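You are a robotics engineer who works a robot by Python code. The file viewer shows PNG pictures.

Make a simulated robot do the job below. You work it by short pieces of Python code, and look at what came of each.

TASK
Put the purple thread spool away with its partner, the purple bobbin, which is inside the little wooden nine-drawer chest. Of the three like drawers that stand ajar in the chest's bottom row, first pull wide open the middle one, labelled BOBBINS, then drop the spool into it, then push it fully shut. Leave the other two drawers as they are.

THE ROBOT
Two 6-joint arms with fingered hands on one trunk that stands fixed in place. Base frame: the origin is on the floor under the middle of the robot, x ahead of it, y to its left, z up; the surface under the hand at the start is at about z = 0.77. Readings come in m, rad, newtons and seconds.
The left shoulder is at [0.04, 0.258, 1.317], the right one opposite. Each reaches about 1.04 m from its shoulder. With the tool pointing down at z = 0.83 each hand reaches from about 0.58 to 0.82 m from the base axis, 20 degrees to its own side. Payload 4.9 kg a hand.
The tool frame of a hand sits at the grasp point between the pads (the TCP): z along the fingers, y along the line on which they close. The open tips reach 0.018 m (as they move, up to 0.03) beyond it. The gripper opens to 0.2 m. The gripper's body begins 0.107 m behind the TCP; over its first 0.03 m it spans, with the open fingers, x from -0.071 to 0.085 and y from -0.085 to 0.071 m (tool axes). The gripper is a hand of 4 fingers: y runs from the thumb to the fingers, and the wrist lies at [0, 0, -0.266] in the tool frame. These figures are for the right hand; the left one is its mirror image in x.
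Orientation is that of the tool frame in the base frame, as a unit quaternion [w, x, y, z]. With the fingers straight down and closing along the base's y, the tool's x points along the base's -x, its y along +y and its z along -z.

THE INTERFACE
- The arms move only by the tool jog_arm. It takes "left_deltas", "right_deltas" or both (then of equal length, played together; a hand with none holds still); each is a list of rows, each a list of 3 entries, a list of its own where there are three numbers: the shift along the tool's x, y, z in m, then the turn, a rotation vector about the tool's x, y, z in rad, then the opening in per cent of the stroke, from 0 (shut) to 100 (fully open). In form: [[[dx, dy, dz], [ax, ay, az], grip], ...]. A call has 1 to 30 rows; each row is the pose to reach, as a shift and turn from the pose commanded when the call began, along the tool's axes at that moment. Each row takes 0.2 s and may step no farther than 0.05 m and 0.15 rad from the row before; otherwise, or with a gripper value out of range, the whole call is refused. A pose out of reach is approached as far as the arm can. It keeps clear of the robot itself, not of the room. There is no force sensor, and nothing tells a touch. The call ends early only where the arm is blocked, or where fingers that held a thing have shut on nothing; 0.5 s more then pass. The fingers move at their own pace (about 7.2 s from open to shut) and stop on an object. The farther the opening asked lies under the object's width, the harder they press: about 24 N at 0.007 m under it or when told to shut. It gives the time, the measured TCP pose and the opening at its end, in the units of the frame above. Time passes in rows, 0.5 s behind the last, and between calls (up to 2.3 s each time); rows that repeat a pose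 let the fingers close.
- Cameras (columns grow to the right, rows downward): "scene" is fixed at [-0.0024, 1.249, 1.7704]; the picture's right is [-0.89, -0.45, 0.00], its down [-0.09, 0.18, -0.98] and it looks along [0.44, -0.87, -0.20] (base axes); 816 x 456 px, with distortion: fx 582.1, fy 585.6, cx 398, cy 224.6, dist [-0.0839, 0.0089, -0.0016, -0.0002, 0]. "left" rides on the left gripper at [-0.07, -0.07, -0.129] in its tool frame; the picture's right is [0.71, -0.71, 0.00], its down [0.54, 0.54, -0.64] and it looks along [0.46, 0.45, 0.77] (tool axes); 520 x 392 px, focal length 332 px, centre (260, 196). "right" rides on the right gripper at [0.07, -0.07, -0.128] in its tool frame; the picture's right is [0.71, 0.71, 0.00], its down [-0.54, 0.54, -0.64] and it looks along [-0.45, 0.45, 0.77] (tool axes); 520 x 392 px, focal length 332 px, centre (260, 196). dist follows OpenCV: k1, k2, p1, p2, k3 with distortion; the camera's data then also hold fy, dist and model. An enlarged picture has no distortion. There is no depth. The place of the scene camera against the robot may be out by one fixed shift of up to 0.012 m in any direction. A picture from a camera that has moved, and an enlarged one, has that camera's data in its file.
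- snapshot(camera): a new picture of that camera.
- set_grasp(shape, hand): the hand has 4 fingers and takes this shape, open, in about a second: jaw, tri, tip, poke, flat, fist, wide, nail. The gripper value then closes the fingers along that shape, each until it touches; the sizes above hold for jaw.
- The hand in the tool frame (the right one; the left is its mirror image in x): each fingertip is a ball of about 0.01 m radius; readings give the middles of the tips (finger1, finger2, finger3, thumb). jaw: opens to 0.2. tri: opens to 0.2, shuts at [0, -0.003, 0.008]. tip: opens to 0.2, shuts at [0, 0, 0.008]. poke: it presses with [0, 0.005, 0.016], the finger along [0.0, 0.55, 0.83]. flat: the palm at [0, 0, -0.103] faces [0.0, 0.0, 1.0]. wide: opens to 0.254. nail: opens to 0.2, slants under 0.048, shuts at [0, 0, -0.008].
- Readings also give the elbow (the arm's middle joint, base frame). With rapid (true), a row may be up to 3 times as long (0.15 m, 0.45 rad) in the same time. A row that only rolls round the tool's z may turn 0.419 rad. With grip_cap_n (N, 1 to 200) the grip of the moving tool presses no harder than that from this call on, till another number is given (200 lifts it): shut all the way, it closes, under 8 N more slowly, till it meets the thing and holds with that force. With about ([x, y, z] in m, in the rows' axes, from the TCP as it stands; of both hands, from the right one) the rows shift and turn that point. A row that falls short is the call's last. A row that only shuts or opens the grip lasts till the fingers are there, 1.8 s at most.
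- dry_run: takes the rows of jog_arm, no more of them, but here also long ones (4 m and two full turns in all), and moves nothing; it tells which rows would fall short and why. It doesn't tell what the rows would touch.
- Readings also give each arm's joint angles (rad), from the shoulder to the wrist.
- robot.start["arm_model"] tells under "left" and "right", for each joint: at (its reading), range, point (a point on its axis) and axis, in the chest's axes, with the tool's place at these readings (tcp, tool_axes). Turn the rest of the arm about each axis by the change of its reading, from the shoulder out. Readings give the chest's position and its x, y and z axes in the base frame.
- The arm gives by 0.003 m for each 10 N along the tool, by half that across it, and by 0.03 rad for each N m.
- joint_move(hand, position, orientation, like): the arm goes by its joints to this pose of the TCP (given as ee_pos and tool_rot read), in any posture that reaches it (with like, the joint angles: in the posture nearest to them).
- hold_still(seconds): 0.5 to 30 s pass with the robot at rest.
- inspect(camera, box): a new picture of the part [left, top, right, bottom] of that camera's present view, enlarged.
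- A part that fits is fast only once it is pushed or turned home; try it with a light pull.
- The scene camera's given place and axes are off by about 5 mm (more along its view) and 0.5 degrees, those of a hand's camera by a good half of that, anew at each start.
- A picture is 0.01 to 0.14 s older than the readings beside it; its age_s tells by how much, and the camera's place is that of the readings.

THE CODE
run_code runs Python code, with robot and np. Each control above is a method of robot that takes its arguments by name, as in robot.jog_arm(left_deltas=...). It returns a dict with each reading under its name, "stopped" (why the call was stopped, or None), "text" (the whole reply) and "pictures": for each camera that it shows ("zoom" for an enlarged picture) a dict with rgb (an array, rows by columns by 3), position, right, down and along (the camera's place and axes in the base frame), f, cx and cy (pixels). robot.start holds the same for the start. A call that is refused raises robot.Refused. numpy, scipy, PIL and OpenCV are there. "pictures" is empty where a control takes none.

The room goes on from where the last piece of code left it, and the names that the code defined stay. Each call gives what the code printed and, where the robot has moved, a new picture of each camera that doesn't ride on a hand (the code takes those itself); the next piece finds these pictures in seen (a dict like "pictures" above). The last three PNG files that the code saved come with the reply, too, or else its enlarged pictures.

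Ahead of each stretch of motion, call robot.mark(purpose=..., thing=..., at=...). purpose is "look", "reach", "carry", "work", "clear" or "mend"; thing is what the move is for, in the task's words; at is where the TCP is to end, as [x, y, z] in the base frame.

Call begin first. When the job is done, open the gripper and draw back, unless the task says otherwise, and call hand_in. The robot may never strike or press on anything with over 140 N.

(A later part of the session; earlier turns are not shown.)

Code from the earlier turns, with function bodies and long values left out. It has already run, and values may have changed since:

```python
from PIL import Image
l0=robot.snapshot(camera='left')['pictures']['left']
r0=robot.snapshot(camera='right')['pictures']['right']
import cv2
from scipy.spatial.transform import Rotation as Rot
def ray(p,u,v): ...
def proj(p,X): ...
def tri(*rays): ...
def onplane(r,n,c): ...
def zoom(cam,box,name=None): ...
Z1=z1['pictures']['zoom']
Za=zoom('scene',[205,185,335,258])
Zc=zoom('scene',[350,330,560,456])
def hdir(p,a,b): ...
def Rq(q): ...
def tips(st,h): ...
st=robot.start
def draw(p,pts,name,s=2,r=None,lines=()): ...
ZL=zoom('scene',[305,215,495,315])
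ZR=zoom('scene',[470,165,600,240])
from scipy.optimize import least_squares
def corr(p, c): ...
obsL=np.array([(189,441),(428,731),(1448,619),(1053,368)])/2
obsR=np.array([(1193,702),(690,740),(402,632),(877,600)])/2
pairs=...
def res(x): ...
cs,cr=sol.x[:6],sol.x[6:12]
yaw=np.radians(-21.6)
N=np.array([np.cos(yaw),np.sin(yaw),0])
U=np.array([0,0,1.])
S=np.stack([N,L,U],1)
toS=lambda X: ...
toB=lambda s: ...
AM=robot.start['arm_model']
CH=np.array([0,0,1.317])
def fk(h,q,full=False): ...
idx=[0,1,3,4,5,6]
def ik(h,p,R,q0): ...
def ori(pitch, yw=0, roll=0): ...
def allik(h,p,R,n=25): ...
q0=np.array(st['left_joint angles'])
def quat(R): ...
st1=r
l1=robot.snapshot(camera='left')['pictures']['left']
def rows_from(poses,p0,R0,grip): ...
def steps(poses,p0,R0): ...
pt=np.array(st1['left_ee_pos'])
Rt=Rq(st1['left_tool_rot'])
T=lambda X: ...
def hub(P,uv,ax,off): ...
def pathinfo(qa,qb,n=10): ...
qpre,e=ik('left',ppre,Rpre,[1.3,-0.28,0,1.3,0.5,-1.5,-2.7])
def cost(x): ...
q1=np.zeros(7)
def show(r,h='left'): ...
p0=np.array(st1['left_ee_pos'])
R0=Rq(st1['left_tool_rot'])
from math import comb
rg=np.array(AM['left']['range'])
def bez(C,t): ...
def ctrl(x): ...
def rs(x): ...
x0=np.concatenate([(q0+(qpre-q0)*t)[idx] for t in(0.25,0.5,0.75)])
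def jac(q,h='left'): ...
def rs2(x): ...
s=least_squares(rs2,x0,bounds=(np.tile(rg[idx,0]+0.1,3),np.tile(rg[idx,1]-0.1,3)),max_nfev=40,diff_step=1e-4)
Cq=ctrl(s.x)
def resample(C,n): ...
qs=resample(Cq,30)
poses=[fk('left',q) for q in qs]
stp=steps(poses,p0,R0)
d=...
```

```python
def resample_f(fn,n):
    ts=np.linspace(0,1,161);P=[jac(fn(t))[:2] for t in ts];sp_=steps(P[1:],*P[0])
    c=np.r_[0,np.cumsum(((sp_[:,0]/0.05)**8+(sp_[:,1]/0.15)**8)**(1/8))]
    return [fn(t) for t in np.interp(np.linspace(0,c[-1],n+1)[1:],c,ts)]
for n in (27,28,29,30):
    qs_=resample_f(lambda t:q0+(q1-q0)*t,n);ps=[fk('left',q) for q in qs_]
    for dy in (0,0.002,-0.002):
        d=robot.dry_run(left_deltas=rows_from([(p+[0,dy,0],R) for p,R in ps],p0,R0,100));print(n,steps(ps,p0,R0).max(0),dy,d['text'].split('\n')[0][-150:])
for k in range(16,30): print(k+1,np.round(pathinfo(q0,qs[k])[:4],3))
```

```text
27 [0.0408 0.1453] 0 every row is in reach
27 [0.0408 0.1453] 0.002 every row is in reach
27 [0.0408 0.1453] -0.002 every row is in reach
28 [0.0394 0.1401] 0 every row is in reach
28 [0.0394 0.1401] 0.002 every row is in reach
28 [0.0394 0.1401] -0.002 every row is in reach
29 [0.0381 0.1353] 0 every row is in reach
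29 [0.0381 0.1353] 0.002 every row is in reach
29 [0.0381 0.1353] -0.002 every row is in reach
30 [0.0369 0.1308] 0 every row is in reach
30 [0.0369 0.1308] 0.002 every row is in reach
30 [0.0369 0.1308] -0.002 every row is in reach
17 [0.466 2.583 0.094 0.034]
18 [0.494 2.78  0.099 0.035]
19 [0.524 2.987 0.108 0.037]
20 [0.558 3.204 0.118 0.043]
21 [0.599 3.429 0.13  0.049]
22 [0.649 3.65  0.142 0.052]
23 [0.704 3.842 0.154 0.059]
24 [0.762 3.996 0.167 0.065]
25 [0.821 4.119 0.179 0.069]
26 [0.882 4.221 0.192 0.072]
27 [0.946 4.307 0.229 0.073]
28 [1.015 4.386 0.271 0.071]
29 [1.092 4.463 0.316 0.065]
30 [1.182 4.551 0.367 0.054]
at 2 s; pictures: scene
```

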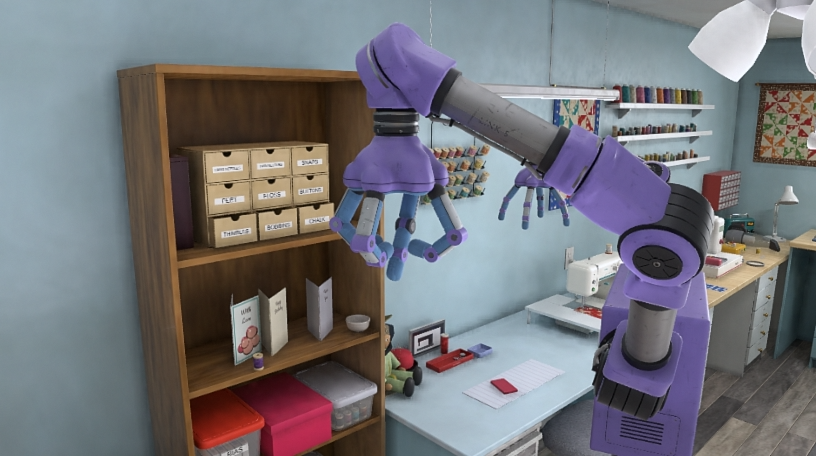

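```python
qa=q0+(q1-q0)*0.8
qe,e=ik('left',toB((0.72,0.45,1.49)),ori(1,11,-18),qpre);print(qe,e)
def fn(t):
    return q0+(qa-q0)*t/0.65 if t<0.65 else bez([qa,q1,qe],(t-0.65)/0.35)
qs_=resample_f(fn,30);ps=[fk('left',q) for q in qs_];print(steps(ps,p0,R0).max(0))
print(np.array([toS(p) for p,_ in ps])[18:].round(2))
rows=rows_from(ps,p0,R0,100)
d=robot.dry_run(left_deltas=rows);print(d['text'])
if 'every row' in d['text'] and steps(ps,p0,R0).max(0)[1]<0.15:
    robot.mark(purpose='reach',thing='BOBBINS drawer',at=ps[-1][0].tolist())
    r=robot.jog_arm(left_deltas=rows);show(r)
    cmd=ps[-1]
    H1=robot.snapshot(camera='left')['pictures']['left'];r1=r;draw(H1,[],'a.png',s=3)
```

```text
[ 1.0173 -0.1534  0.      1.6735  0.4403 -1.355  -2.5501] 3.5558830863323787e-10
[0.0489 0.1471]
[[0.48 0.64 1.48]
 [0.49 0.65 1.48]
 [0.51 0.65 1.48]
 [0.52 0.65 1.47]
 [0.54 0.64 1.46]
 [0.56 0.63 1.45]
 [0.59 0.62 1.44]
 [0.62 0.59 1.43]
 [0.65 0.56 1.44]
 [0.68 0.53 1.45]
 [0.7  0.49 1.47]
 [0.72 0.45 1.49]]
every row is in reach
left fingertips at the last pose, as now bent (base frame): [[0.805, 0.191, 1.482], [0.798, 0.15, 1.462], [0.795, 0.129, 1.503], [0.841, 0.151, 1.488]]
t 8.2 stopped None S [0.7196 0.4491 1.495 ] pitch 0.6 yaw 11.3 w 0.0002 poke 
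 q [1.025, -0.161, 0.0, 1.669, 0.426, -1.351, -2.552] 
 tips [[-0.0337, 0.0, -0.0386], [0.0007, 0.0341, -0.0379], [0.0338, -0.0001, -0.0379], [0.0003, 0.0, 0.0075]] 
 tipsS [[0.6754, 0.473, 1.485], [0.6843, 0.4307, 1.4632], [0.6888, 0.4102, 1.5059], [0.727, 0.4503, 1.495]]
at 8 s; pictures: scene, a.png
```

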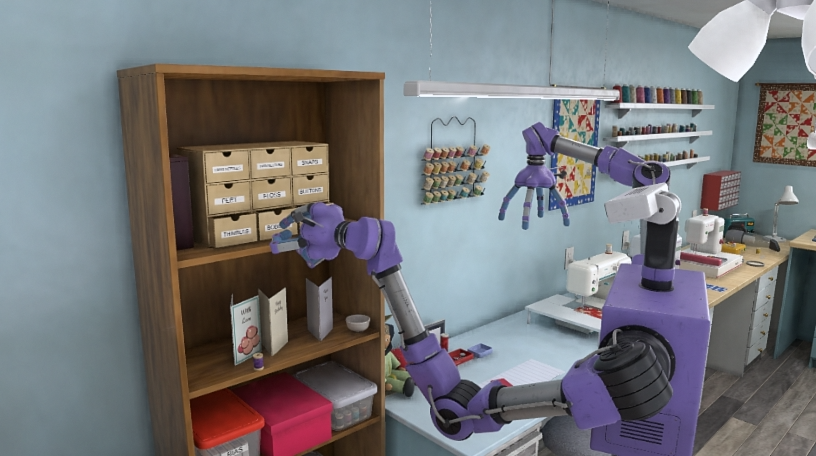

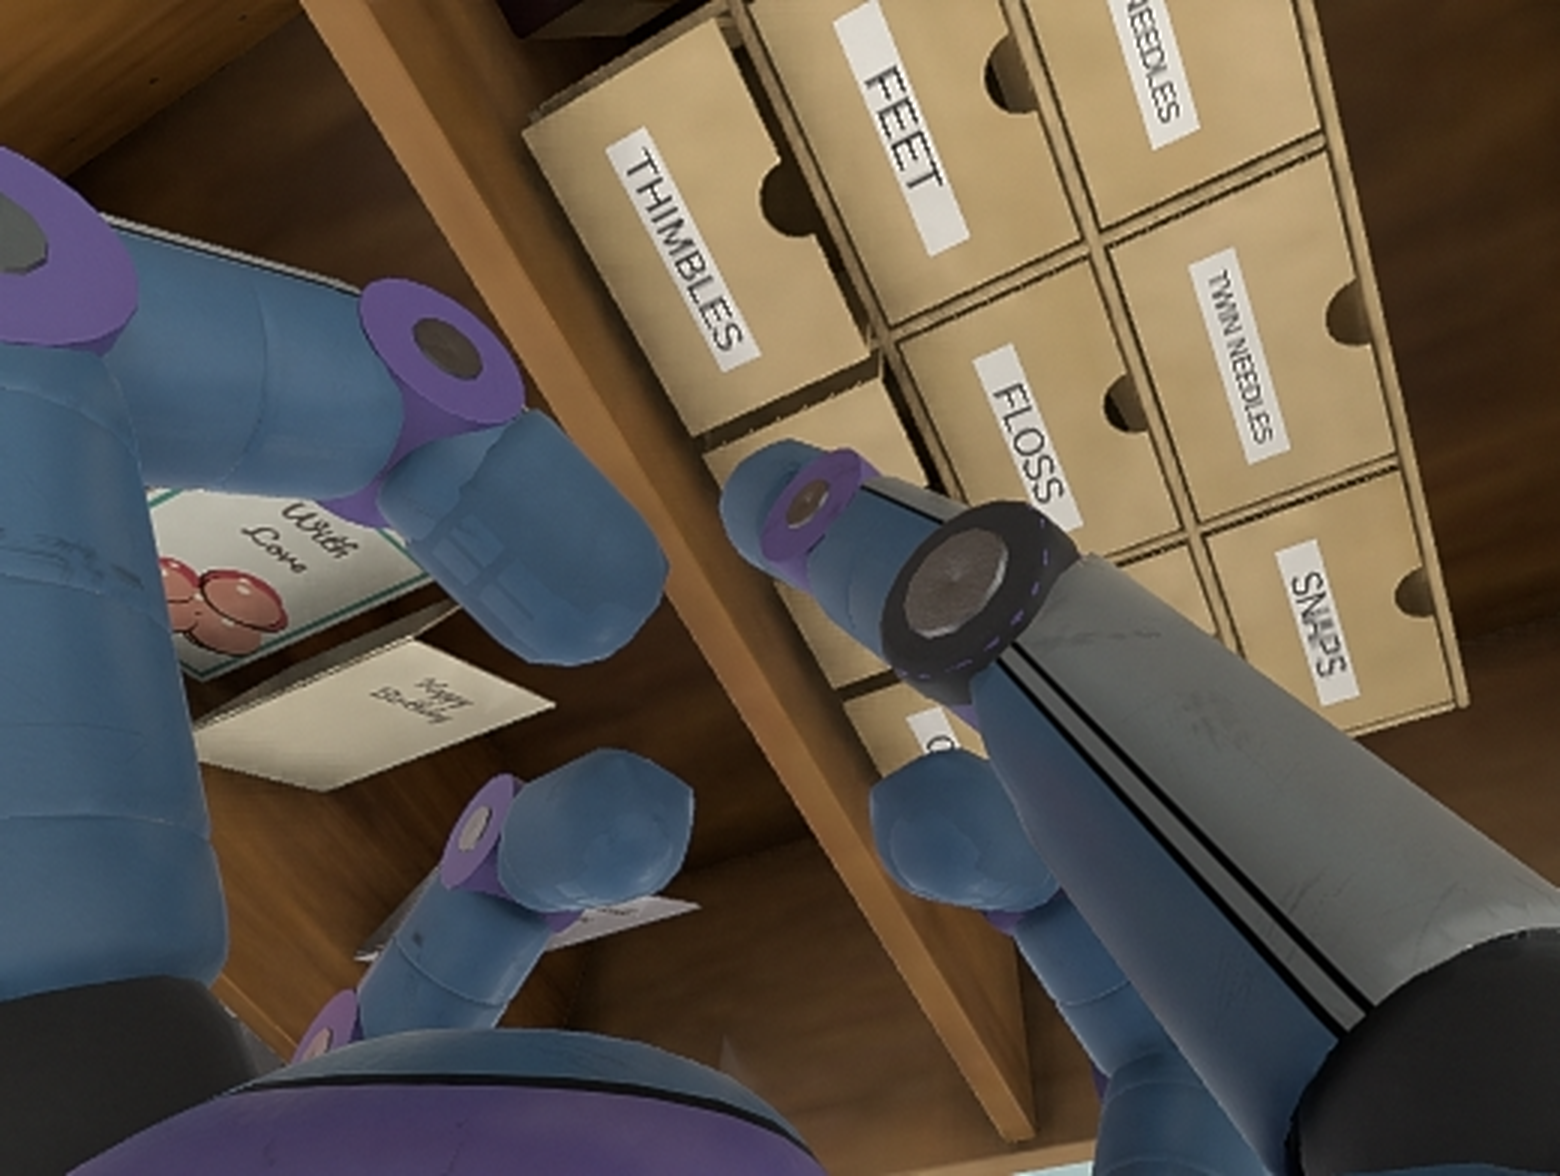

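```python
Zt1=zoom('scene',[240,200,350,270]);draw(corr(Zt1,cs),tips(r1,'left'),'a.png',r=0.01)
draw(H1,tips(r1,'left'),'b.png',r=0.01,s=3)
print(toS(H1['position']), Rq(r1['left_tool_rot']).T@(H1['position']-r1['left_ee_pos']), Rt.T@(l1['position']-pt))
OBS=[] # (cam,pic,name,(u,v),sigma)
def add(cam,pic,s,sig,**kw):
    for k,uv in kw.items(): OBS.append((cam,pic,k,np.array(uv)/s,sig))
add('s',Za,2,1.0,tlTL=(208,584),tlTR=(579,528),tlBR=(583,600),tlBL=(212,658),feTL=(121,173),feTR=(495,131),feBR=(498,204),feBL=(125,248),flTL=(675,112),flTR=(1011,75),flBR=(1014,144),flBL=(678,183),
    tTL=(119,428),tTR=(643,356),tBR=(659,692),tBL=(138,780),bTL=(680,350),bTR=(1152,288),bBL=(694,686),bBR=(1162,607),cBL=(1195,602),cTL=(1186,282),cTR=(1611,226),n0=(869,325),n1=(971,311),nb=(920,375),
    blTL=(759,501),blTR=(1093,451),blBR=(1096,519),blBL=(762,572))
add('s',Z1,1,1.0,snTL=(541,107),snTR=(627,102),snBR=(628,121),snBL=(542,128),twTL=(400,118),twTR=(495,111),twBR=(496,132),twBL=(401,139))
add('l',H1,3,0.5,tlTL=(643,127),tlTR=(762,354),tlBR=(724,372),tlBL=(605,148),feTR=(970,238),feBR=(929,256),feBL=(833,17),flTL=(1011,344),flBL=(974,360),flTR=(1083,524),
    tTL=(714,20),tTR=(869,356),tBR=(695,436),tBL=(522,132),bTL=(879,379),bBL=(705,456),bBR=(837,688),cBL=(845,701),
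    snTL=(1313,539),snTR=(1360,695),snBR=(1323,706),snBL=(1275,551),twTL=(1233,248),twTR=(1290,450),twBR=(1249,464),twBL=(1188,266))
for i,(a,b) in enumerate(pairs):
    add('s',Zc,2,1.5,**{'X%d'%i:a});add('r',r0,2,0.8,**{'X%d'%i:b})
KN=[('s',ZL,X,uv,4.0) for X,uv in zip(tips(st,'left')-[0,0,.001],obsL)]+[('s',ZR,X,uv,2.5) for X,uv in zip(tips(st,'right')-[0,0,.001],obsR)]
def plane_of(k):
    if k[0] in 'XS': return None
    if k[:2] in('fe','fl','sn','tw','bu'): return 0
    return {'t':1,'b':2,'n':2,'c':3}[k[0]]
def bundle():
    names=sorted({o[2] for o in OBS});ix={k:i for i,k in enumerate(names)}
    P0=[]
    for k in names:
        o=[o for o in OBS if o[2]==k]
        P0.append(tri(*[ray(corr(a[1],cs) if a[0]=='s' else a[1],*a[3]) for a in o])[0] if plane_of(k) is None else onplane(ray(corr(o[0][1],cs) if o[0][0]=='s' else o[0][1],*o[0][3]),N,0.956 if plane_of(k)==0 else 0.92))
    groups={}
    for o in OBS: groups.setdefault(id(o[1]),[]).append(o)
    pl=[(ix[k],plane_of(k)) for k in names if plane_of(k) is not None]
    def f(x):
        c={'s':x[:6],'r':x[6:12],'l':x[12:18]};n=np.array([np.cos(x[18]),np.sin(x[18]),0]);P=x[23:].reshape(-1,3)
        r=[x[:3]/0.008,x[3:6]/0.009,x[6:9]/0.003,x[9:12]/0.005,x[12:15]/0.003,x[15:18]/0.005]
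        for g in groups.values():
            r.append(((proj(corr(g[0][1],c[g[0][0]]),P[[ix[o[2]] for o in g]])-[o[3] for o in g])/np.array([o[4] for o in g])[:,None]).ravel())
        for cam,pic,X,uv,sg in KN: r.append((proj(corr(pic,c[cam]),X)[0]-uv)/sg)
        r.append([(P[i]@n-x[19+j])/0.0003 for i,j in pl])
        r.append([(P[ix[a],2]-P[ix[b],2])/0.0003 for a,b in [('tTL','cTR'),('tBL','cBL'),('bTL','bTR')]])
        return np.concatenate(r)
    s=least_squares(f,np.r_[cs,cr,np.zeros(6),yaw,0.956,0.92,0.92,0.92,np.ravel(P0)],loss='soft_l1',x_scale=0.01,max_nfev=40)
    cov=np.linalg.pinv(s.jac.T@s.jac);i=23+3*ix['nb']
    P=dict(zip(names,s.x[23:].reshape(-1,3)))
    print('cs',s.x[:6],'cl',s.x[12:18],'yaw',np.degrees(s.x[18]),s.x[19:23],'rms',np.sqrt(np.mean(s.fun**2)),np.abs(s.fun).max(),'sd',np.sqrt(np.diag(S.T@cov[i:i+3,i:i+3]@S)))
    for k in('bTL','bTR','bBL','bBR','n0','n1','nb','flBL','tTR','cTL'):print(k,toS(P[k]))
    return s.x,P
xb,PB=bundle()
```

```text
[0.5772 0.5107 1.5401] [-0.0704 -0.0689 -0.128 ] [-0.0692 -0.0706 -0.1279]
cs [-0.0057 -0.0052  0.0052 -0.0022  0.0152 -0.0014] cl [ 0.0006  0.0037 -0.0003 -0.0009 -0.0051 -0.0014] yaw -21.598553126317185 [0.9598 0.9312 0.9334 0.9324] rms 0.406374212488002 1.8423605939954038 sd [0.0046 0.0026 0.0022]
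bTL [0.9334 0.402  1.4852]
bTR [0.9334 0.282  1.4852]
bBL [0.9334 0.4022 1.4106]
bBR [0.9334 0.2817 1.4107]
n0 [0.9334 0.3553 1.4853]
n1 [0.9334 0.3294 1.4854]
nb [0.9334 0.343  1.4725]
flBL [0.9598 0.3861 1.5173]
tTR [0.9312 0.4122 1.4856]
cTL [0.9324 0.2735 1.4856]
at 8 s; pictures: a.png, b.png
```

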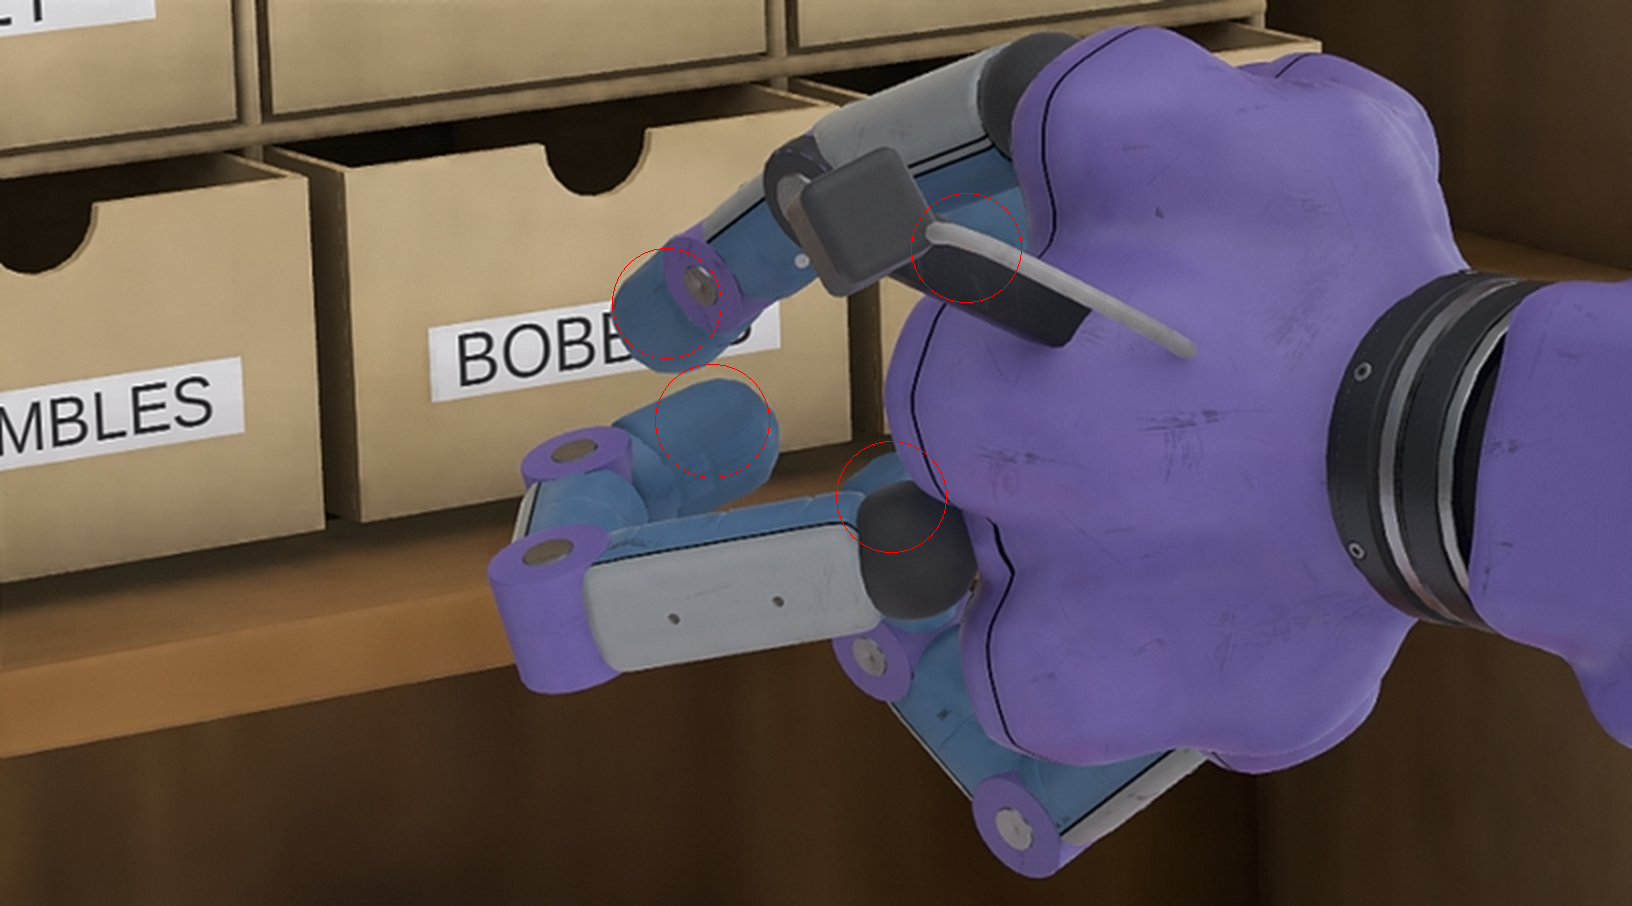

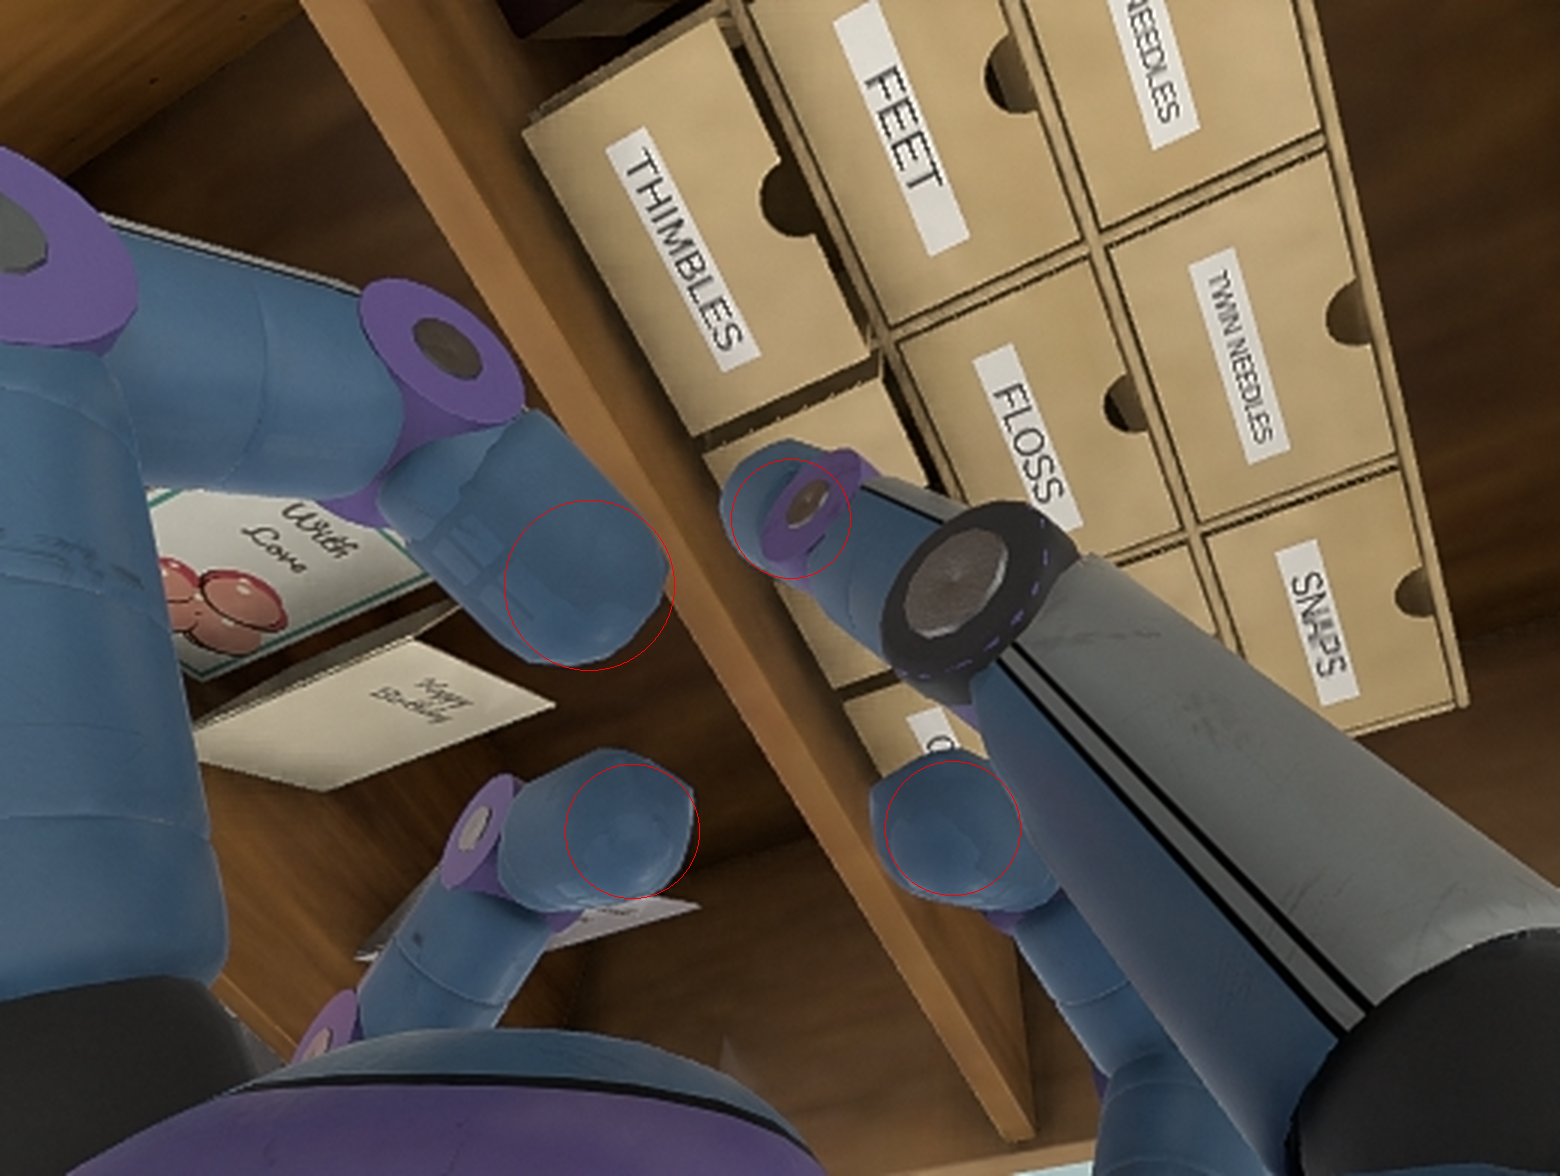

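```python
def camR(p):
    U_,_,Vt=np.linalg.svd(np.stack([p['right'],p['down'],p['along']],1));return U_@Vt
RCT=camR(dict(right=np.array([.7071,-.7071,0]),down=np.array([.5420,.5420,-.6422]),along=np.array([.4541,.4541,.7665])))
RCT=Rq(st['left_tool_rot']).T@camR(l0); PCT=Rq(st['left_tool_rot']).T@(l0['position']-st['left_ee_pos']);print(RCT.T,PCT)
def toolpose(p):
    R=camR(p)@RCT.T;return np.array(p['position'])-R@PCT,R
pt,Rt=toolpose(H1);print(toS(pt),toS(r1['left_ee_pos']),Rot.from_matrix(Rt@cmd[1].T).as_rotvec())
tp=pt+np.array(r1['left_fingertips'])@Rt.T
KN+=[('l',H1,X,np.array(uv)/3,3.0) for X,uv in zip(tp,[(574,570),(620,825),(945,824),(785,504)])]
KN+=[('s',Zt1,tp[3],np.array((671,315))/2,4.0),('s',Zt1,tp[0],np.array((718,438))/2,4.0)]
xb,PB=bundle();cs=xb[:6];cl=xb[12:18]
Hc=corr(H1,cl);Zc1=corr(Zt1,cs)
for nm,a,b,ax,off in [('f1d',(447,346),(575,450),1,-0.011),('f2d',(474,826),(869,657),0,-0.011),('f2m',(316,1045),(1014,828),0,-0.0125),('thd',(808,503),(701,286),0,-0.011)]:
    print(nm,hub(Hc,np.array(a)*2/3,ax,off),hub(Zc1,b,ax,off),T(tri(ray(Hc,*np.array(a)/3),ray(Zc1,*np.array(b)/2))[0]))
print(hub(Hc,np.array((956,583))*2/3,0,-0.0125))
```

```text
[[ 0.7078 -0.7064 -0.0007]
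 [ 0.5418  0.5436 -0.6411]
 [ 0.4532  0.4534  0.7675]] [-0.0695 -0.0706 -0.1277]
[0.719  0.4493 1.4924] [0.7196 0.4491 1.495 ] [ 0.0024 -0.0041  0.0039]
cs [-0.0055 -0.0057  0.0037 -0.0027  0.0149 -0.0024] cl [-0.0002  0.0024  0.0014 -0.0033 -0.0044 -0.0018] yaw -21.687870661599856 [0.9613 0.9325 0.9347 0.9347] rms 0.40786682271628005 1.8158656612938842 sd [0.0035 0.002  0.0015]
bTL [0.9353 0.4018 1.4843]
bTR [0.9351 0.2816 1.4842]
bBL [0.9353 0.4019 1.4094]
bBR [0.9352 0.2813 1.4096]
n0 [0.9353 0.355  1.4844]
n1 [0.9352 0.329  1.4845]
nb [0.9352 0.3426 1.4716]
flBL [0.9619 0.3858 1.5163]
tTR [0.9331 0.4119 1.4846]
cTL [0.9351 0.2725 1.4846]
f1d [-0.0593 -0.011  -0.0341] [-0.0609 -0.011  -0.0339] [-0.059  -0.0095 -0.0315]
f2d [-0.011   0.0571 -0.033 ] [-0.011   0.0588 -0.0324] [-0.0098  0.0597 -0.031 ]
f2m [-0.0125  0.086  -0.0584] [-0.0125  0.0896 -0.06  ] [-0.01    0.0919 -0.0561]
thd [-0.011  -0.0163 -0.0189] [-0.011  -0.0158 -0.0171] [-0.0084 -0.014  -0.0139]
[-0.0125 -0.0367 -0.0543]
at 8 s; pictures: none, as the robot has not moved
```

```python
G=dict(nd=0.935,lc=0.342,zt=1.4843,zb=1.4095,nc=0.962,nn=0.933,ns=0.889)
def sdbox(P,lo,hi):
    c=(np.array(lo)+hi)/2;h=(np.array(hi)-lo)/2;d=np.abs(P-c)-h
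    return np.linalg.norm(np.maximum(d,0),axis=1)+np.minimum(d.max(1),0)
def chain(pts,rad):
    P=[];Rr=[]
    for a,b,ra,rb in zip(pts,pts[1:],rad,rad[1:]):
        for t in np.linspace(0,1,14): P.append(np.array(a)*(1-t)+np.array(b)*t);Rr.append(ra*(1-t)+rb*t)
    return np.array(P),np.array(Rr)
rad=[0.013,0.013,0.011,0.011]
def fing(d,prof): return chain([(d[0]*r_,d[1]*r_,z) for r_,z in prof],rad)
fold=[(0.056,-0.108),(0.091,-0.056),(0.059,-0.032),(0.034,-0.038)]
POKE=dict(th=fing((0,-1),[(0.056,-0.108),(0.034,-0.050),(0.014,-0.0135),(0,0.0075)]),f1=fing((-1,0),fold),f2=fing((0,1),fold),f3=fing((1,0),fold))
def clear(p,R,hand=POKE,nd=None):
    g=G;nd=g['nd'] if nd is None else nd;out={}
    for k,(P,rr) in hand.items():
        Q=toS(p+P@R.T)
        dl=Q[:,1]-g['lc'];dz=Q[:,2]-g['zt']
        d2=np.hypot(np.maximum(np.abs(dl)-0.06,0),np.maximum(np.maximum(dz,g['zb']-Q[:,2]),0))
        inn=np.abs(dl)<0.013
        d2=np.where(inn&(dz>0),np.hypot(0.013-np.abs(dl),dz),np.where((dz<=0)&(np.hypot(dl,dz)<0.013),0.013-np.hypot(dl,dz),d2))
        fr=np.hypot(d2,np.maximum(np.abs(Q[:,0]-nd-0.002)-0.002,0))
        ch=sdbox(Q,(g['nc'],g['lc']-0.195,g['zt']+0.002),(1.13,g['lc']+0.195,1.655))
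        nb=np.minimum(sdbox(Q,(g['nn'],g['lc']+0.069,g['zb']),(1.1,g['lc']+0.19,g['zt'])),sdbox(Q,(g['nn'],g['lc']-0.19,g['zb']),(1.1,g['lc']-0.069,g['zt'])))
        sh=sdbox(Q,(g['ns']-0.005,0,1.385),(1.2,0.67,1.404))
        out[k]=[round(float((x-rr).min()*1000),1) for x in(fr,ch,nb,sh)]
    return out
def attip(s,R): return toB(s)-R[:,2]*0.0075,R
for pt_ in (7,9,10,11,12,13):
  for yw,rl in ((5,-8),):
    ps_=attip((0.955,0.342,1.472),ori(pt_,yw,rl));q,e=ik('left',*ps_,qpre)
    d=robot.dry_run(left_deltas=rows_from([attip((0.88,0.342,1.50),ori(pt_,yw,rl)),attip((0.947,0.342,1.497),ori(pt_,yw,rl)),ps_],*cmd,100))
    print(pt_,yw,rl,q[idx].round(2),round(e,4),clear(*ps_),d['text'].split('\n')[0])
```

```text
7 5 -8 [ 1.61 -0.29  0.4   0.17 -0.65 -2.83] 0.0 {'th': [-0.1, 4.4, 57.8, 57.0], 'f1': [14.1, 44.0, 16.2, 50.2], 'f2': [14.4, 58.8, 50.4, -17.3], 'f3': [2.1, 29.0, 2.3, 67.2]} every row is in reach
9 5 -8 [ 1.68 -0.28  0.29  0.19 -0.65 -2.82] 0.0 {'th': [0.3, 4.3, 57.8, 57.0], 'f1': [14.2, 43.7, 16.3, 52.4], 'f2': [16.3, 58.6, 51.0, -15.0], 'f3': [1.7, 28.5, 2.1, 68.8]} every row is in reach
10 5 -8 [ 1.76 -0.28  0.17  0.2  -0.6  -2.84] 0.0005 {'th': [0.5, 4.2, 57.7, 57.0], 'f1': [14.3, 43.5, 16.3, 53.6], 'f2': [17.1, 58.4, 51.3, -13.8], 'f3': [1.6, 28.2, 2.0, 69.6]} every row is in reach
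11 5 -8 [ 1.76 -0.28  0.17  0.2  -0.63 -2.83] 0.0024 {'th': [0.7, 4.1, 57.7, 57.0], 'f1': [14.3, 43.3, 16.3, 54.7], 'f2': [18.0, 58.3, 51.6, -12.6], 'f3': [1.5, 28.0, 1.9, 70.3]} every row is in reach
12 5 -8 [ 1.76 -0.28  0.17  0.21 -0.65 -2.82] 0.0044 {'th': [0.9, 4.0, 57.7, 57.0], 'f1': [14.3, 43.2, 16.3, 55.8], 'f2': [18.9, 58.1, 51.9, -11.3], 'f3': [1.4, 27.7, 1.9, 71.1]} left hand would fall short: row 3 (row 3: the arm is stretched; short by 0.018 m and 0.0 rad; no clear posture reaches the last pose from here)
13 5 -8 [ 1.77 -0.28  0.17  0.22 -0.67 -2.82] 0.0065 {'th': [1.1, 3.9, 57.7, 57.0], 'f1': [14.3, 43.0, 16.3, 57.0], 'f2': [19.7, 58.0, 52.2, -10.0], 'f3': [1.4, 27.4, 1.9, 71.8]} left hand would fall short: row 2, 3 (row 2: the arm is stretched; short by 0.005 m and 0.0 rad; no clear posture reaches the last pose from here)
at 8 s; pictures: scene
```

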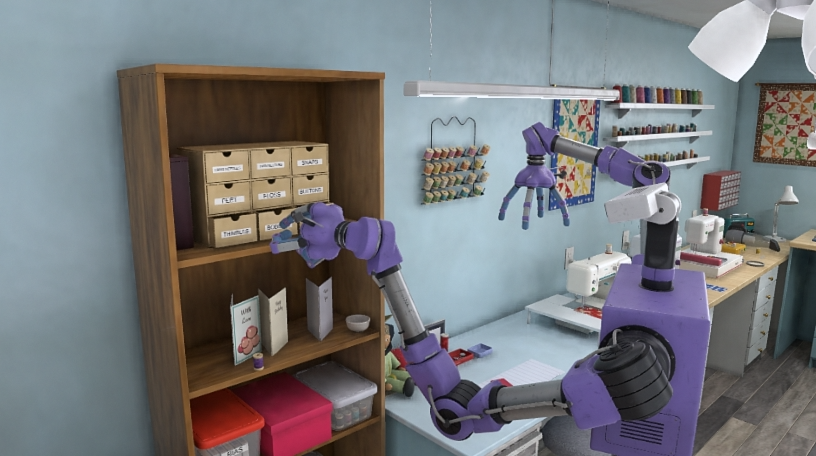

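```python
HZ=zoom('left',[60,0,260,150],'a.png');HZ2=zoom('left',[200,200,400,392],'b.png')
draw(HZ,[],'a.png',s=3);draw(HZ2,[],'b.png',s=3)
def line2(ra,rb):
    a=toS(ra[0])[[0,2]],toS(ra[1])[[0,2]];b=toS(rb[0])[[0,2]],toS(rb[1])[[0,2]]
    t=np.linalg.solve(np.stack([a[1],-b[1]],1),b[0]-a[0]);return toS(ra[0]+t[0]*ra[1]),toS(rb[0]+t[1]*rb[1])
A=corr(Za,cs)
for uv in [(365,0),(620,440),(1030,1130)]: print('top',line2(ray(A,370,380.5),ray(Hc,uv[0]/3,uv[1]/3)))
for uv in [(300,0),(667,593),(1003,1140)]: print('bot',line2(ray(A,935/2,805.5/2),ray(Hc,uv[0]/3,uv[1]/3)))
print(toS(onplane(ray(A,25,391),N,0.963)))
```

```text
top (array([0.8953, 0.4136, 1.4018]), array([0.8953, 0.5783, 1.4018]))
top (array([0.8804, 0.4219, 1.4059]), array([0.8804, 0.435 , 1.4059]))
top (array([0.8696, 0.4278, 1.4089]), array([0.8696, 0.0497, 1.4089]))
bot (array([0.8961, 0.3659, 1.3838]), array([0.8961, 0.5874, 1.3838]))
bot (array([0.8926, 0.368 , 1.3848]), array([0.8926, 0.3719, 1.3848]))
bot (array([0.8809, 0.3749, 1.3882]), array([0.8809, 0.0278, 1.3882]))
[0.963  0.5376 1.4048]
at 8 s; pictures: a.png, b.png
```

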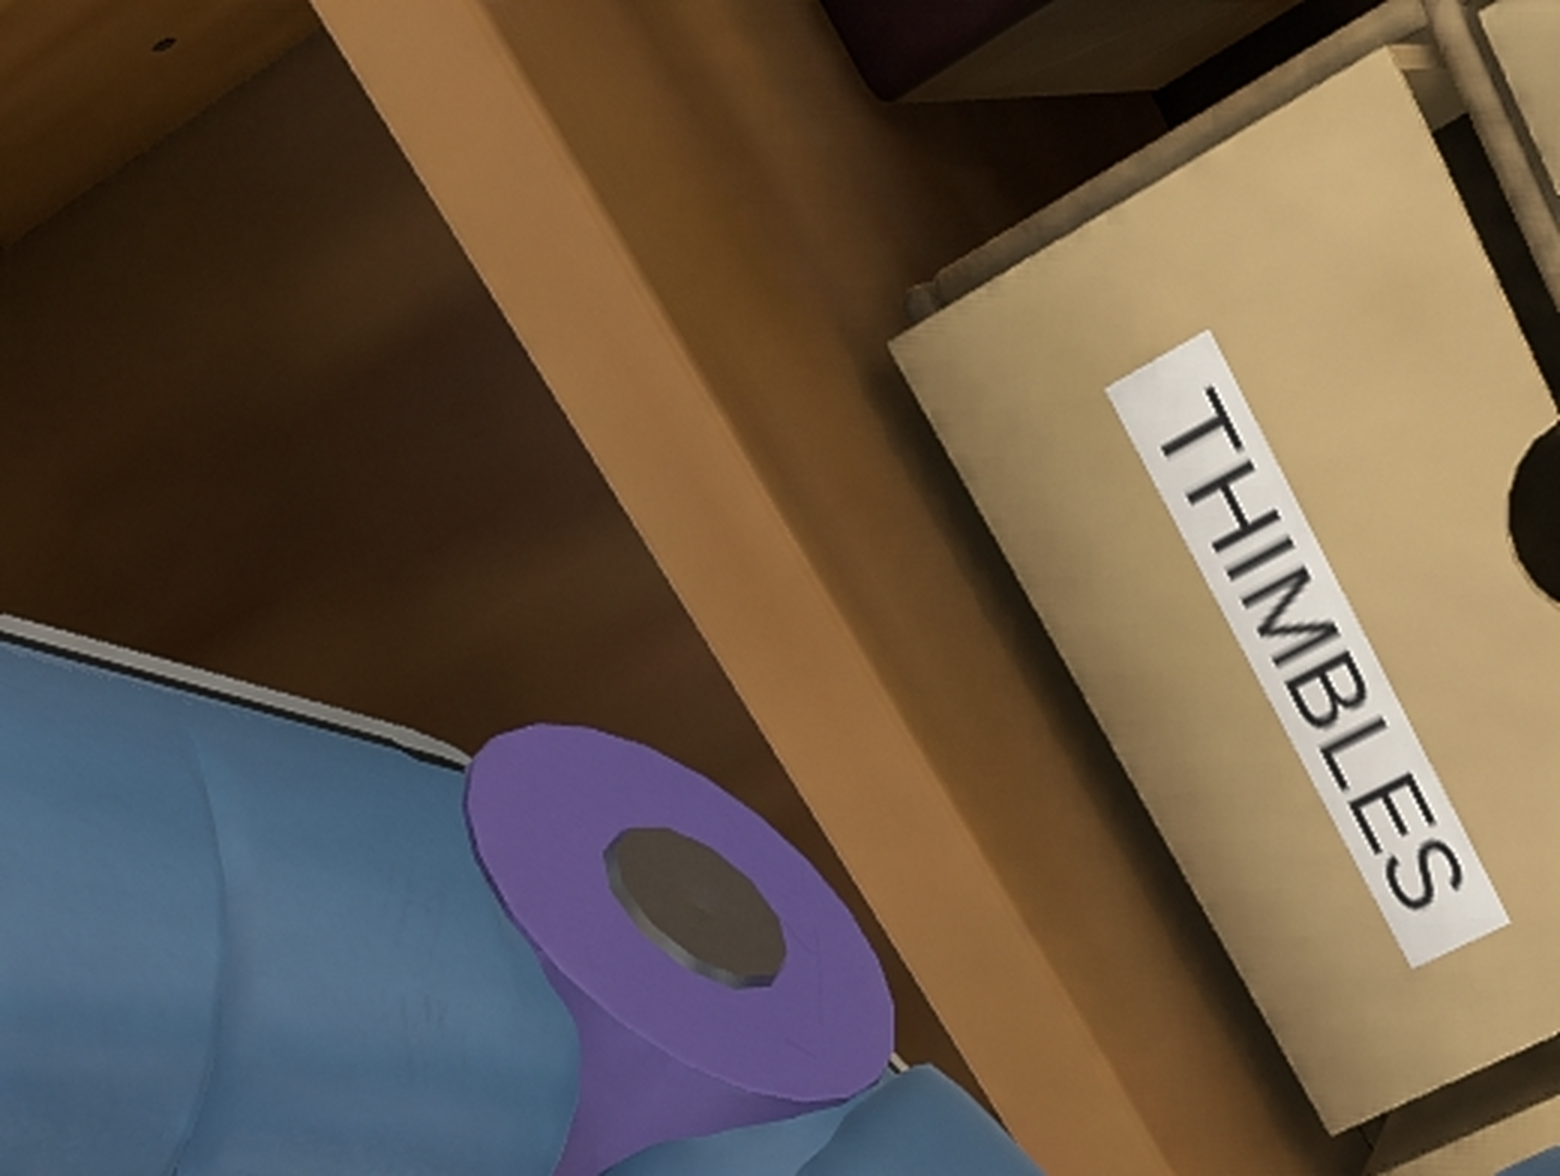

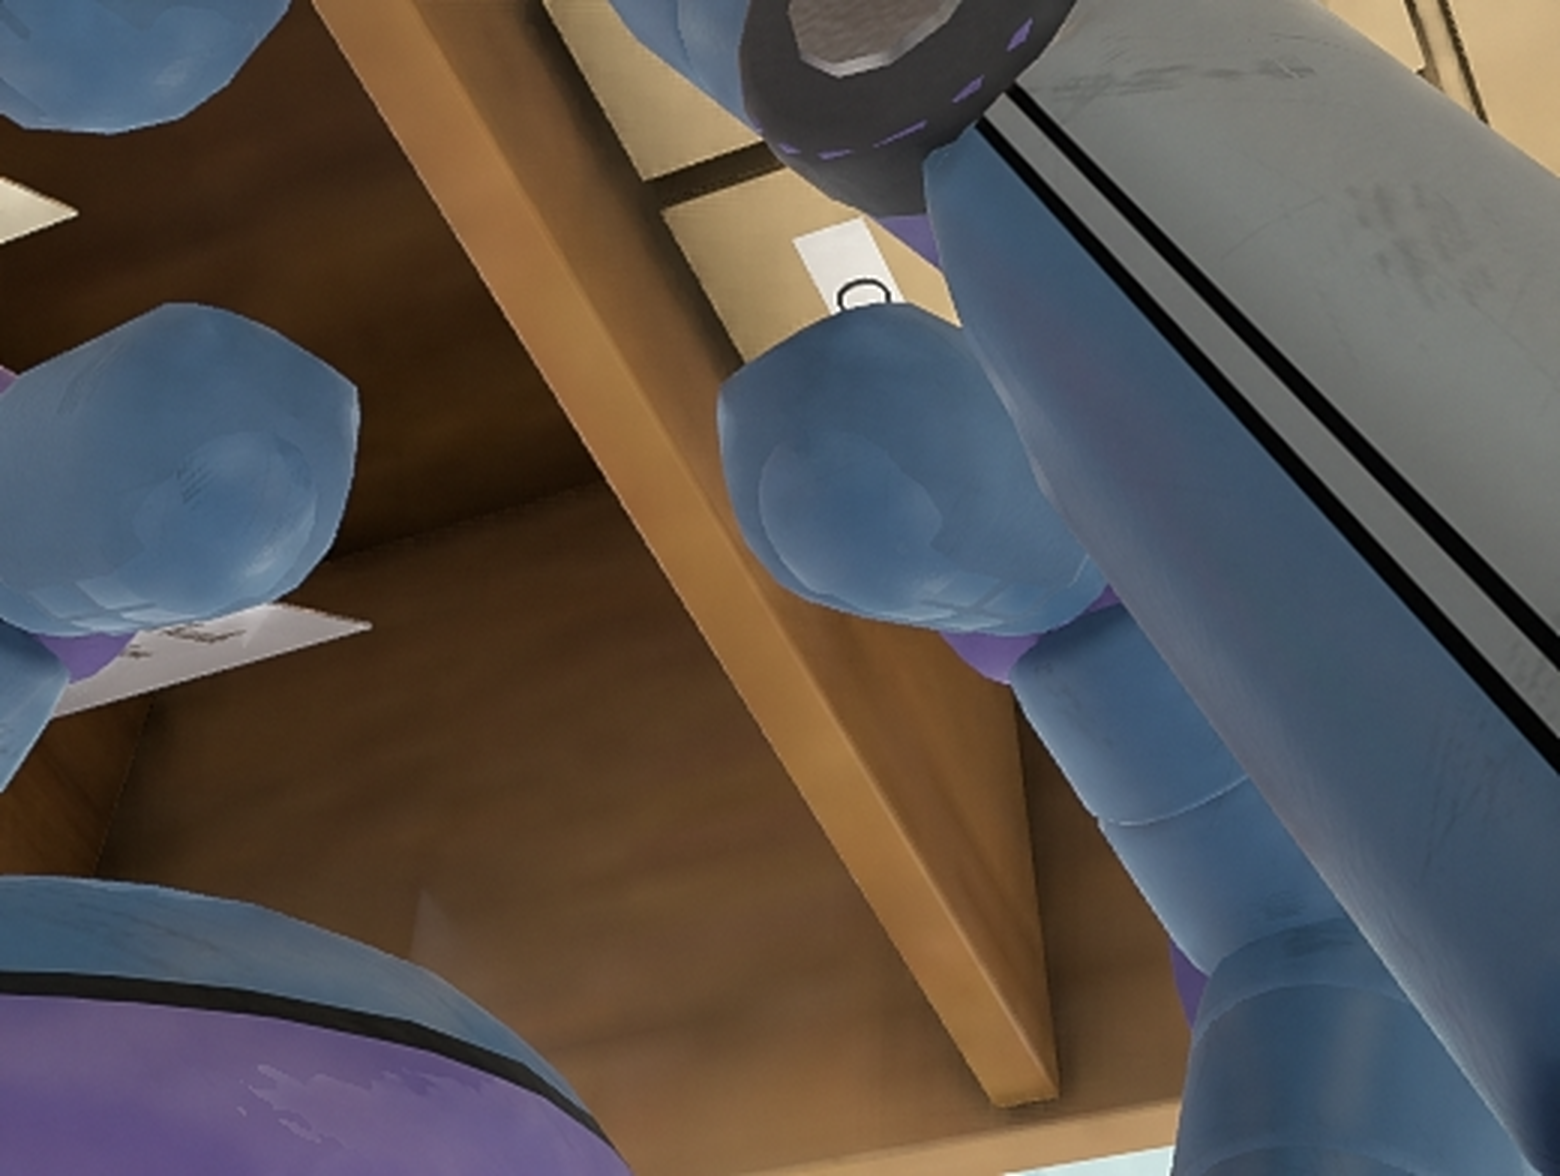

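```python
h1=corr(HZ,cl);h2=corr(HZ2,cl)
print([toS(onplane(ray(p,u/3,v/3),U,1.404)) for p,u,v in [(h1,485,0),(h1,1170,1176),(h2,1053,1095)]])
print([toS(onplane(ray(p,u/3,v/3),U,1.386)) for p,u,v in [(h1,310,0),(h1,1017,1140),(h2,312,0),(h2,995,1106)]])
for a,b in [((633,168),(995,1106)),((633,122),(1055,1098))]:
    X,e=tri(ray(corr(ZL,cs),a[0]/2,a[1]/2),ray(h2,b[0]/3,b[1]/3));print(toS(X),e)
add('l',HZ,3,0.7,tBL=(888,346),tTL=(1388,47),tBR=(1334,1136),tlTL=(1210,330),tlBL=(1105,388),tlTR=(1510,922),tlBR=(1414,968))
add('l',HZ2,3,0.7,bBR=(645,180),cBL=(662,211),Sb=(995,1106))
add('s',ZL,2,1.0,Sb=(633,168))
xb,PB=bundle();cs=xb[:6];cl=xb[12:18];print(toS(PB['Sb']))
```

```text
[array([0.8911, 0.5772, 1.404 ]), array([0.8867, 0.4282, 1.404 ]), array([0.8806, 0.0268, 1.404 ])]
[array([0.8912, 0.5863, 1.386 ]), array([0.8905, 0.4402, 1.386 ]), array([0.8898, 0.3699, 1.386 ]), array([0.8866, 0.0169, 1.386 ])]
[0.8861 0.0177 1.3862] [np.float64(2.179870548746117e-06), np.float64(2.179870548438424e-06)]
[0.8846 0.0191 1.403 ] [np.float64(0.0007215782229206158), np.float64(0.0007215782229204089)]
cs [-0.0055 -0.0057  0.0036 -0.0027  0.0149 -0.0021] cl [-0.0005  0.0026  0.0016 -0.0024 -0.0029 -0.0016] yaw -21.81361853131437 [0.9602 0.9315 0.9335 0.9329] rms 0.4274283277266615 1.822185633567841 sd [0.0035 0.002  0.0014]
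bTL [0.935  0.4019 1.4846]
bTR [0.9346 0.2819 1.4845]
bBL [0.9351 0.402  1.4098]
bBR [0.9346 0.2817 1.4098]
n0 [0.9349 0.3552 1.4847]
n1 [0.9348 0.3293 1.4848]
nb [0.9348 0.3429 1.4719]
flBL [0.9617 0.3859 1.5166]
tTR [0.933  0.412  1.4849]
cTL [0.9339 0.2733 1.485 ]
[0.8871 0.0168 1.3863]
at 8 s; pictures: none, as the robot has not moved
```

```python
G.update(ns=0.894,zt=1.4847)
for rl in (-20,-25,-30,-35,-40):
  for yw in (3,6,9):
    pt_=9
    ps_=attip((0.953,0.341,1.475),ori(pt_,yw,rl));q,e=ik('left',*ps_,qpre)
    dd=toS(ps_[1]@[0,.55,.83]);c=clear(*ps_)
    print(rl,yw,q[3].round(2),round(e,4),'slope %.1f fyaw %.1f'%(np.degrees(np.arctan2(-dd[2],dd[0])),np.degrees(np.arctan2(dd[1],dd[0]))),c['th'][:2],c['f1'],c['f2'],c['f3'])
```

```text
-20 3 0.33 0.0 slope 40.6 fyaw -11.3 [0.4, 3.8] [16.0, 48.4, 19.2, 37.8] [17.6, 57.6, 41.6, -7.9] [11.2, 30.9, 12.5, 78.6]
-20 6 0.33 0.0 slope 40.3 fyaw -8.3 [0.6, 3.8] [18.7, 50.0, 22.8, 38.6] [16.3, 56.9, 38.9, -9.3] [9.2, 27.9, 10.2, 78.6]
-20 9 0.3 0.0 slope 40.1 fyaw -5.3 [0.6, 3.8] [21.3, 51.3, 26.4, 39.7] [14.9, 56.1, 36.1, -10.4] [7.5, 24.7, 8.3, 78.6]
-25 3 0.33 0.0 slope 39.6 fyaw -14.4 [-0.5, 3.8] [16.7, 49.7, 20.8, 30.9] [17.0, 56.7, 37.2, -6.5] [13.8, 30.3, 16.5, 81.3]
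-25 6 0.33 0.0 slope 39.2 fyaw -11.4 [0.3, 3.8] [19.3, 51.1, 24.4, 31.9] [15.5, 55.9, 34.4, -8.2] [12.1, 27.3, 14.6, 81.3]
-25 9 0.3 0.0 slope 39.0 fyaw -8.4 [0.4, 3.8] [21.8, 52.3, 27.9, 33.1] [13.9, 55.0, 31.4, -9.8] [10.4, 24.3, 13.1, 81.3]
-30 3 0.33 0.0 slope 38.4 fyaw -17.3 [-1.5, 3.8] [17.2, 50.9, 22.8, 24.3] [16.4, 55.7, 33.1, -4.7] [15.6, 29.7, 21.0, 83.9]
-30 6 0.33 0.0 slope 37.9 fyaw -14.3 [-0.7, 3.8] [19.7, 52.1, 26.3, 25.5] [14.7, 54.8, 30.1, -6.6] [14.1, 26.9, 19.3, 83.9]
-30 9 0.3 0.0 slope 37.6 fyaw -11.3 [0.1, 3.8] [22.1, 53.3, 29.8, 26.9] [12.8, 53.7, 27.0, -8.7] [12.6, 24.0, 18.0, 83.9]
-35 3 0.33 0.0 slope 36.9 fyaw -19.8 [-2.6, 3.8] [17.8, 52.1, 25.0, 18.3] [15.7, 54.6, 29.3, -2.5] [16.9, 29.1, 25.6, 86.4]
-35 6 0.33 0.0 slope 36.5 fyaw -16.8 [-1.7, 3.8] [20.1, 53.2, 28.4, 19.7] [13.8, 53.5, 26.1, -4.4] [15.6, 26.5, 24.1, 86.4]
-35 9 0.3 0.0 slope 36.1 fyaw -13.8 [-0.8, 3.8] [22.3, 54.3, 31.8, 21.3] [11.7, 52.4, 22.9, -5.6] [14.3, 23.7, 22.9, 86.4]
-40 3 0.33 0.0 slope 35.3 fyaw -22.1 [-3.7, 3.8] [18.3, 53.2, 27.5, 12.8] [15.0, 53.4, 25.7, 0.7] [18.1, 28.7, 30.4, 88.7]
-40 6 0.33 0.0 slope 34.8 fyaw -19.1 [-2.8, 3.8] [20.4, 54.3, 30.8, 14.5] [12.9, 52.2, 22.4, -0.5] [17.0, 26.2, 29.0, 88.7]
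-40 9 0.3 0.0 slope 34.3 fyaw -16.1 [-1.9, 3.8] [22.5, 55.2, 34.2, 16.1] [10.6, 50.9, 19.1, -0.9] [15.8, 23.6, 27.6, 88.7]
at 8 s; pictures: none, as the robot has not moved
```

```python
from scipy.spatial.transform import Slerp
def here():
    return toolpose(robot.snapshot(camera='left')['pictures']['left'])
def path(a,b,n,via=(),ease=True,rot_end=1.0):
    sl=Slerp([0,1],Rot.from_matrix([a[1],b[1]]));out=[]
    for t in np.linspace(0,1,n+1)[1:]:
        u=0.5*t+0.5*(3*t*t-2*t**3) if ease else t
        out.append((bez([a[0]]+list(via)+[b[0]],u),sl(min(1,u/rot_end)).as_matrix()))
    return out
def go(ps,base,grip,**kw):
    rows=rows_from(ps,*base,grip);d=robot.dry_run(left_deltas=rows)
    if 'every row' not in d['text']: print('NOT MOVED',d['text']);return None
    r=robot.jog_arm(left_deltas=rows,**kw);show(r);return r
def upright(p,name,s=2):
    a=np.degrees(np.arctan2(-U@p['right'],-U@p['down']))
    Image.fromarray(p['rgb']).resize((p['rgb'].shape[1]*s,p['rgb'].shape[0]*s),Image.LANCZOS).rotate(-a,Image.BICUBIC,expand=True).save(name)
Rh=ori(9,8,-44)
for s_ in [(0.915,0.342,1.498),(0.947,0.342,1.495),(0.952,0.340,1.478)]:
    ps_=attip(s_,Rh);print(ik('left',*ps_,qpre),clear(*ps_))
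cur=here();print(toS(cur[0]))
tgt=attip((0.912,0.342,1.498),Rh)
ps=path(cur,tgt,10,via=[toB((0.78,0.36,1.50))],rot_end=0.9)
print([min(min(v) for v in clear(*p).values()) for p in ps])
robot.mark(purpose='reach',thing='BOBBINS drawer',at=tgt[0].tolist())
r2=go(ps,cur,100)
```

```text
(array([ 1.4877, -0.3158,  0.    ,  0.7472,  0.1467, -0.9646, -2.0568]), np.float64(1.2610487136567407e-11)) {'th': [16.3, 36.0, 61.5, 83.0], 'f1': [59.9, 87.7, 65.5, 52.3], 'f2': [48.5, 78.9, 50.6, 41.3], 'f3': [61.2, 62.4, 66.8, 114.0]}
(array([ 1.6987, -0.3006,  0.    ,  0.3264,  0.0881, -0.7085, -2.0662]), np.float64(8.457295861044097e-10)) {'th': [6.8, 4.0, 55.7, 80.0], 'f1': [27.9, 56.0, 38.7, 31.9], 'f2': [16.5, 49.0, 22.7, 23.7], 'f3': [37.0, 30.4, 49.3, 110.4]}
(array([ 1.6747, -0.3058,  0.    ,  0.3268,  0.0655, -0.6824, -2.0648]), np.float64(2.6673176172834437e-09)) {'th': [-0.8, 2.3, 52.1, 63.0], 'f1': [22.9, 55.4, 36.6, 14.9], 'f2': [11.5, 49.7, 17.6, 6.3], 'f3': [20.3, 25.4, 33.6, 93.4]}
[0.719  0.4493 1.4924]
[167.4, 157.7, 145.4, 130.9, 115.6, 97.5, 73.1, 50.2, 31.2, 18.6]
t 10.6 stopped None S [0.9072 0.3406 1.4997] pitch 9.0 yaw 8.0 w 0.0002 poke 
 q [1.485, -0.318, 0.0, 0.754, 0.148, -0.969, -2.053] 
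 tips [[-0.0337, 0.0, -0.0386], [0.0007, 0.0341, -0.0379], [0.0338, -0.0001, -0.0379], [0.0003, 0.0, 0.0075]] 
 tipsS [[0.8625, 0.3587, 1.4825], [0.8698, 0.3108, 1.4821], [0.8772, 0.3121, 1.5291], [0.9146, 0.3414, 1.4987]]
at 11 s; pictures: scene
```

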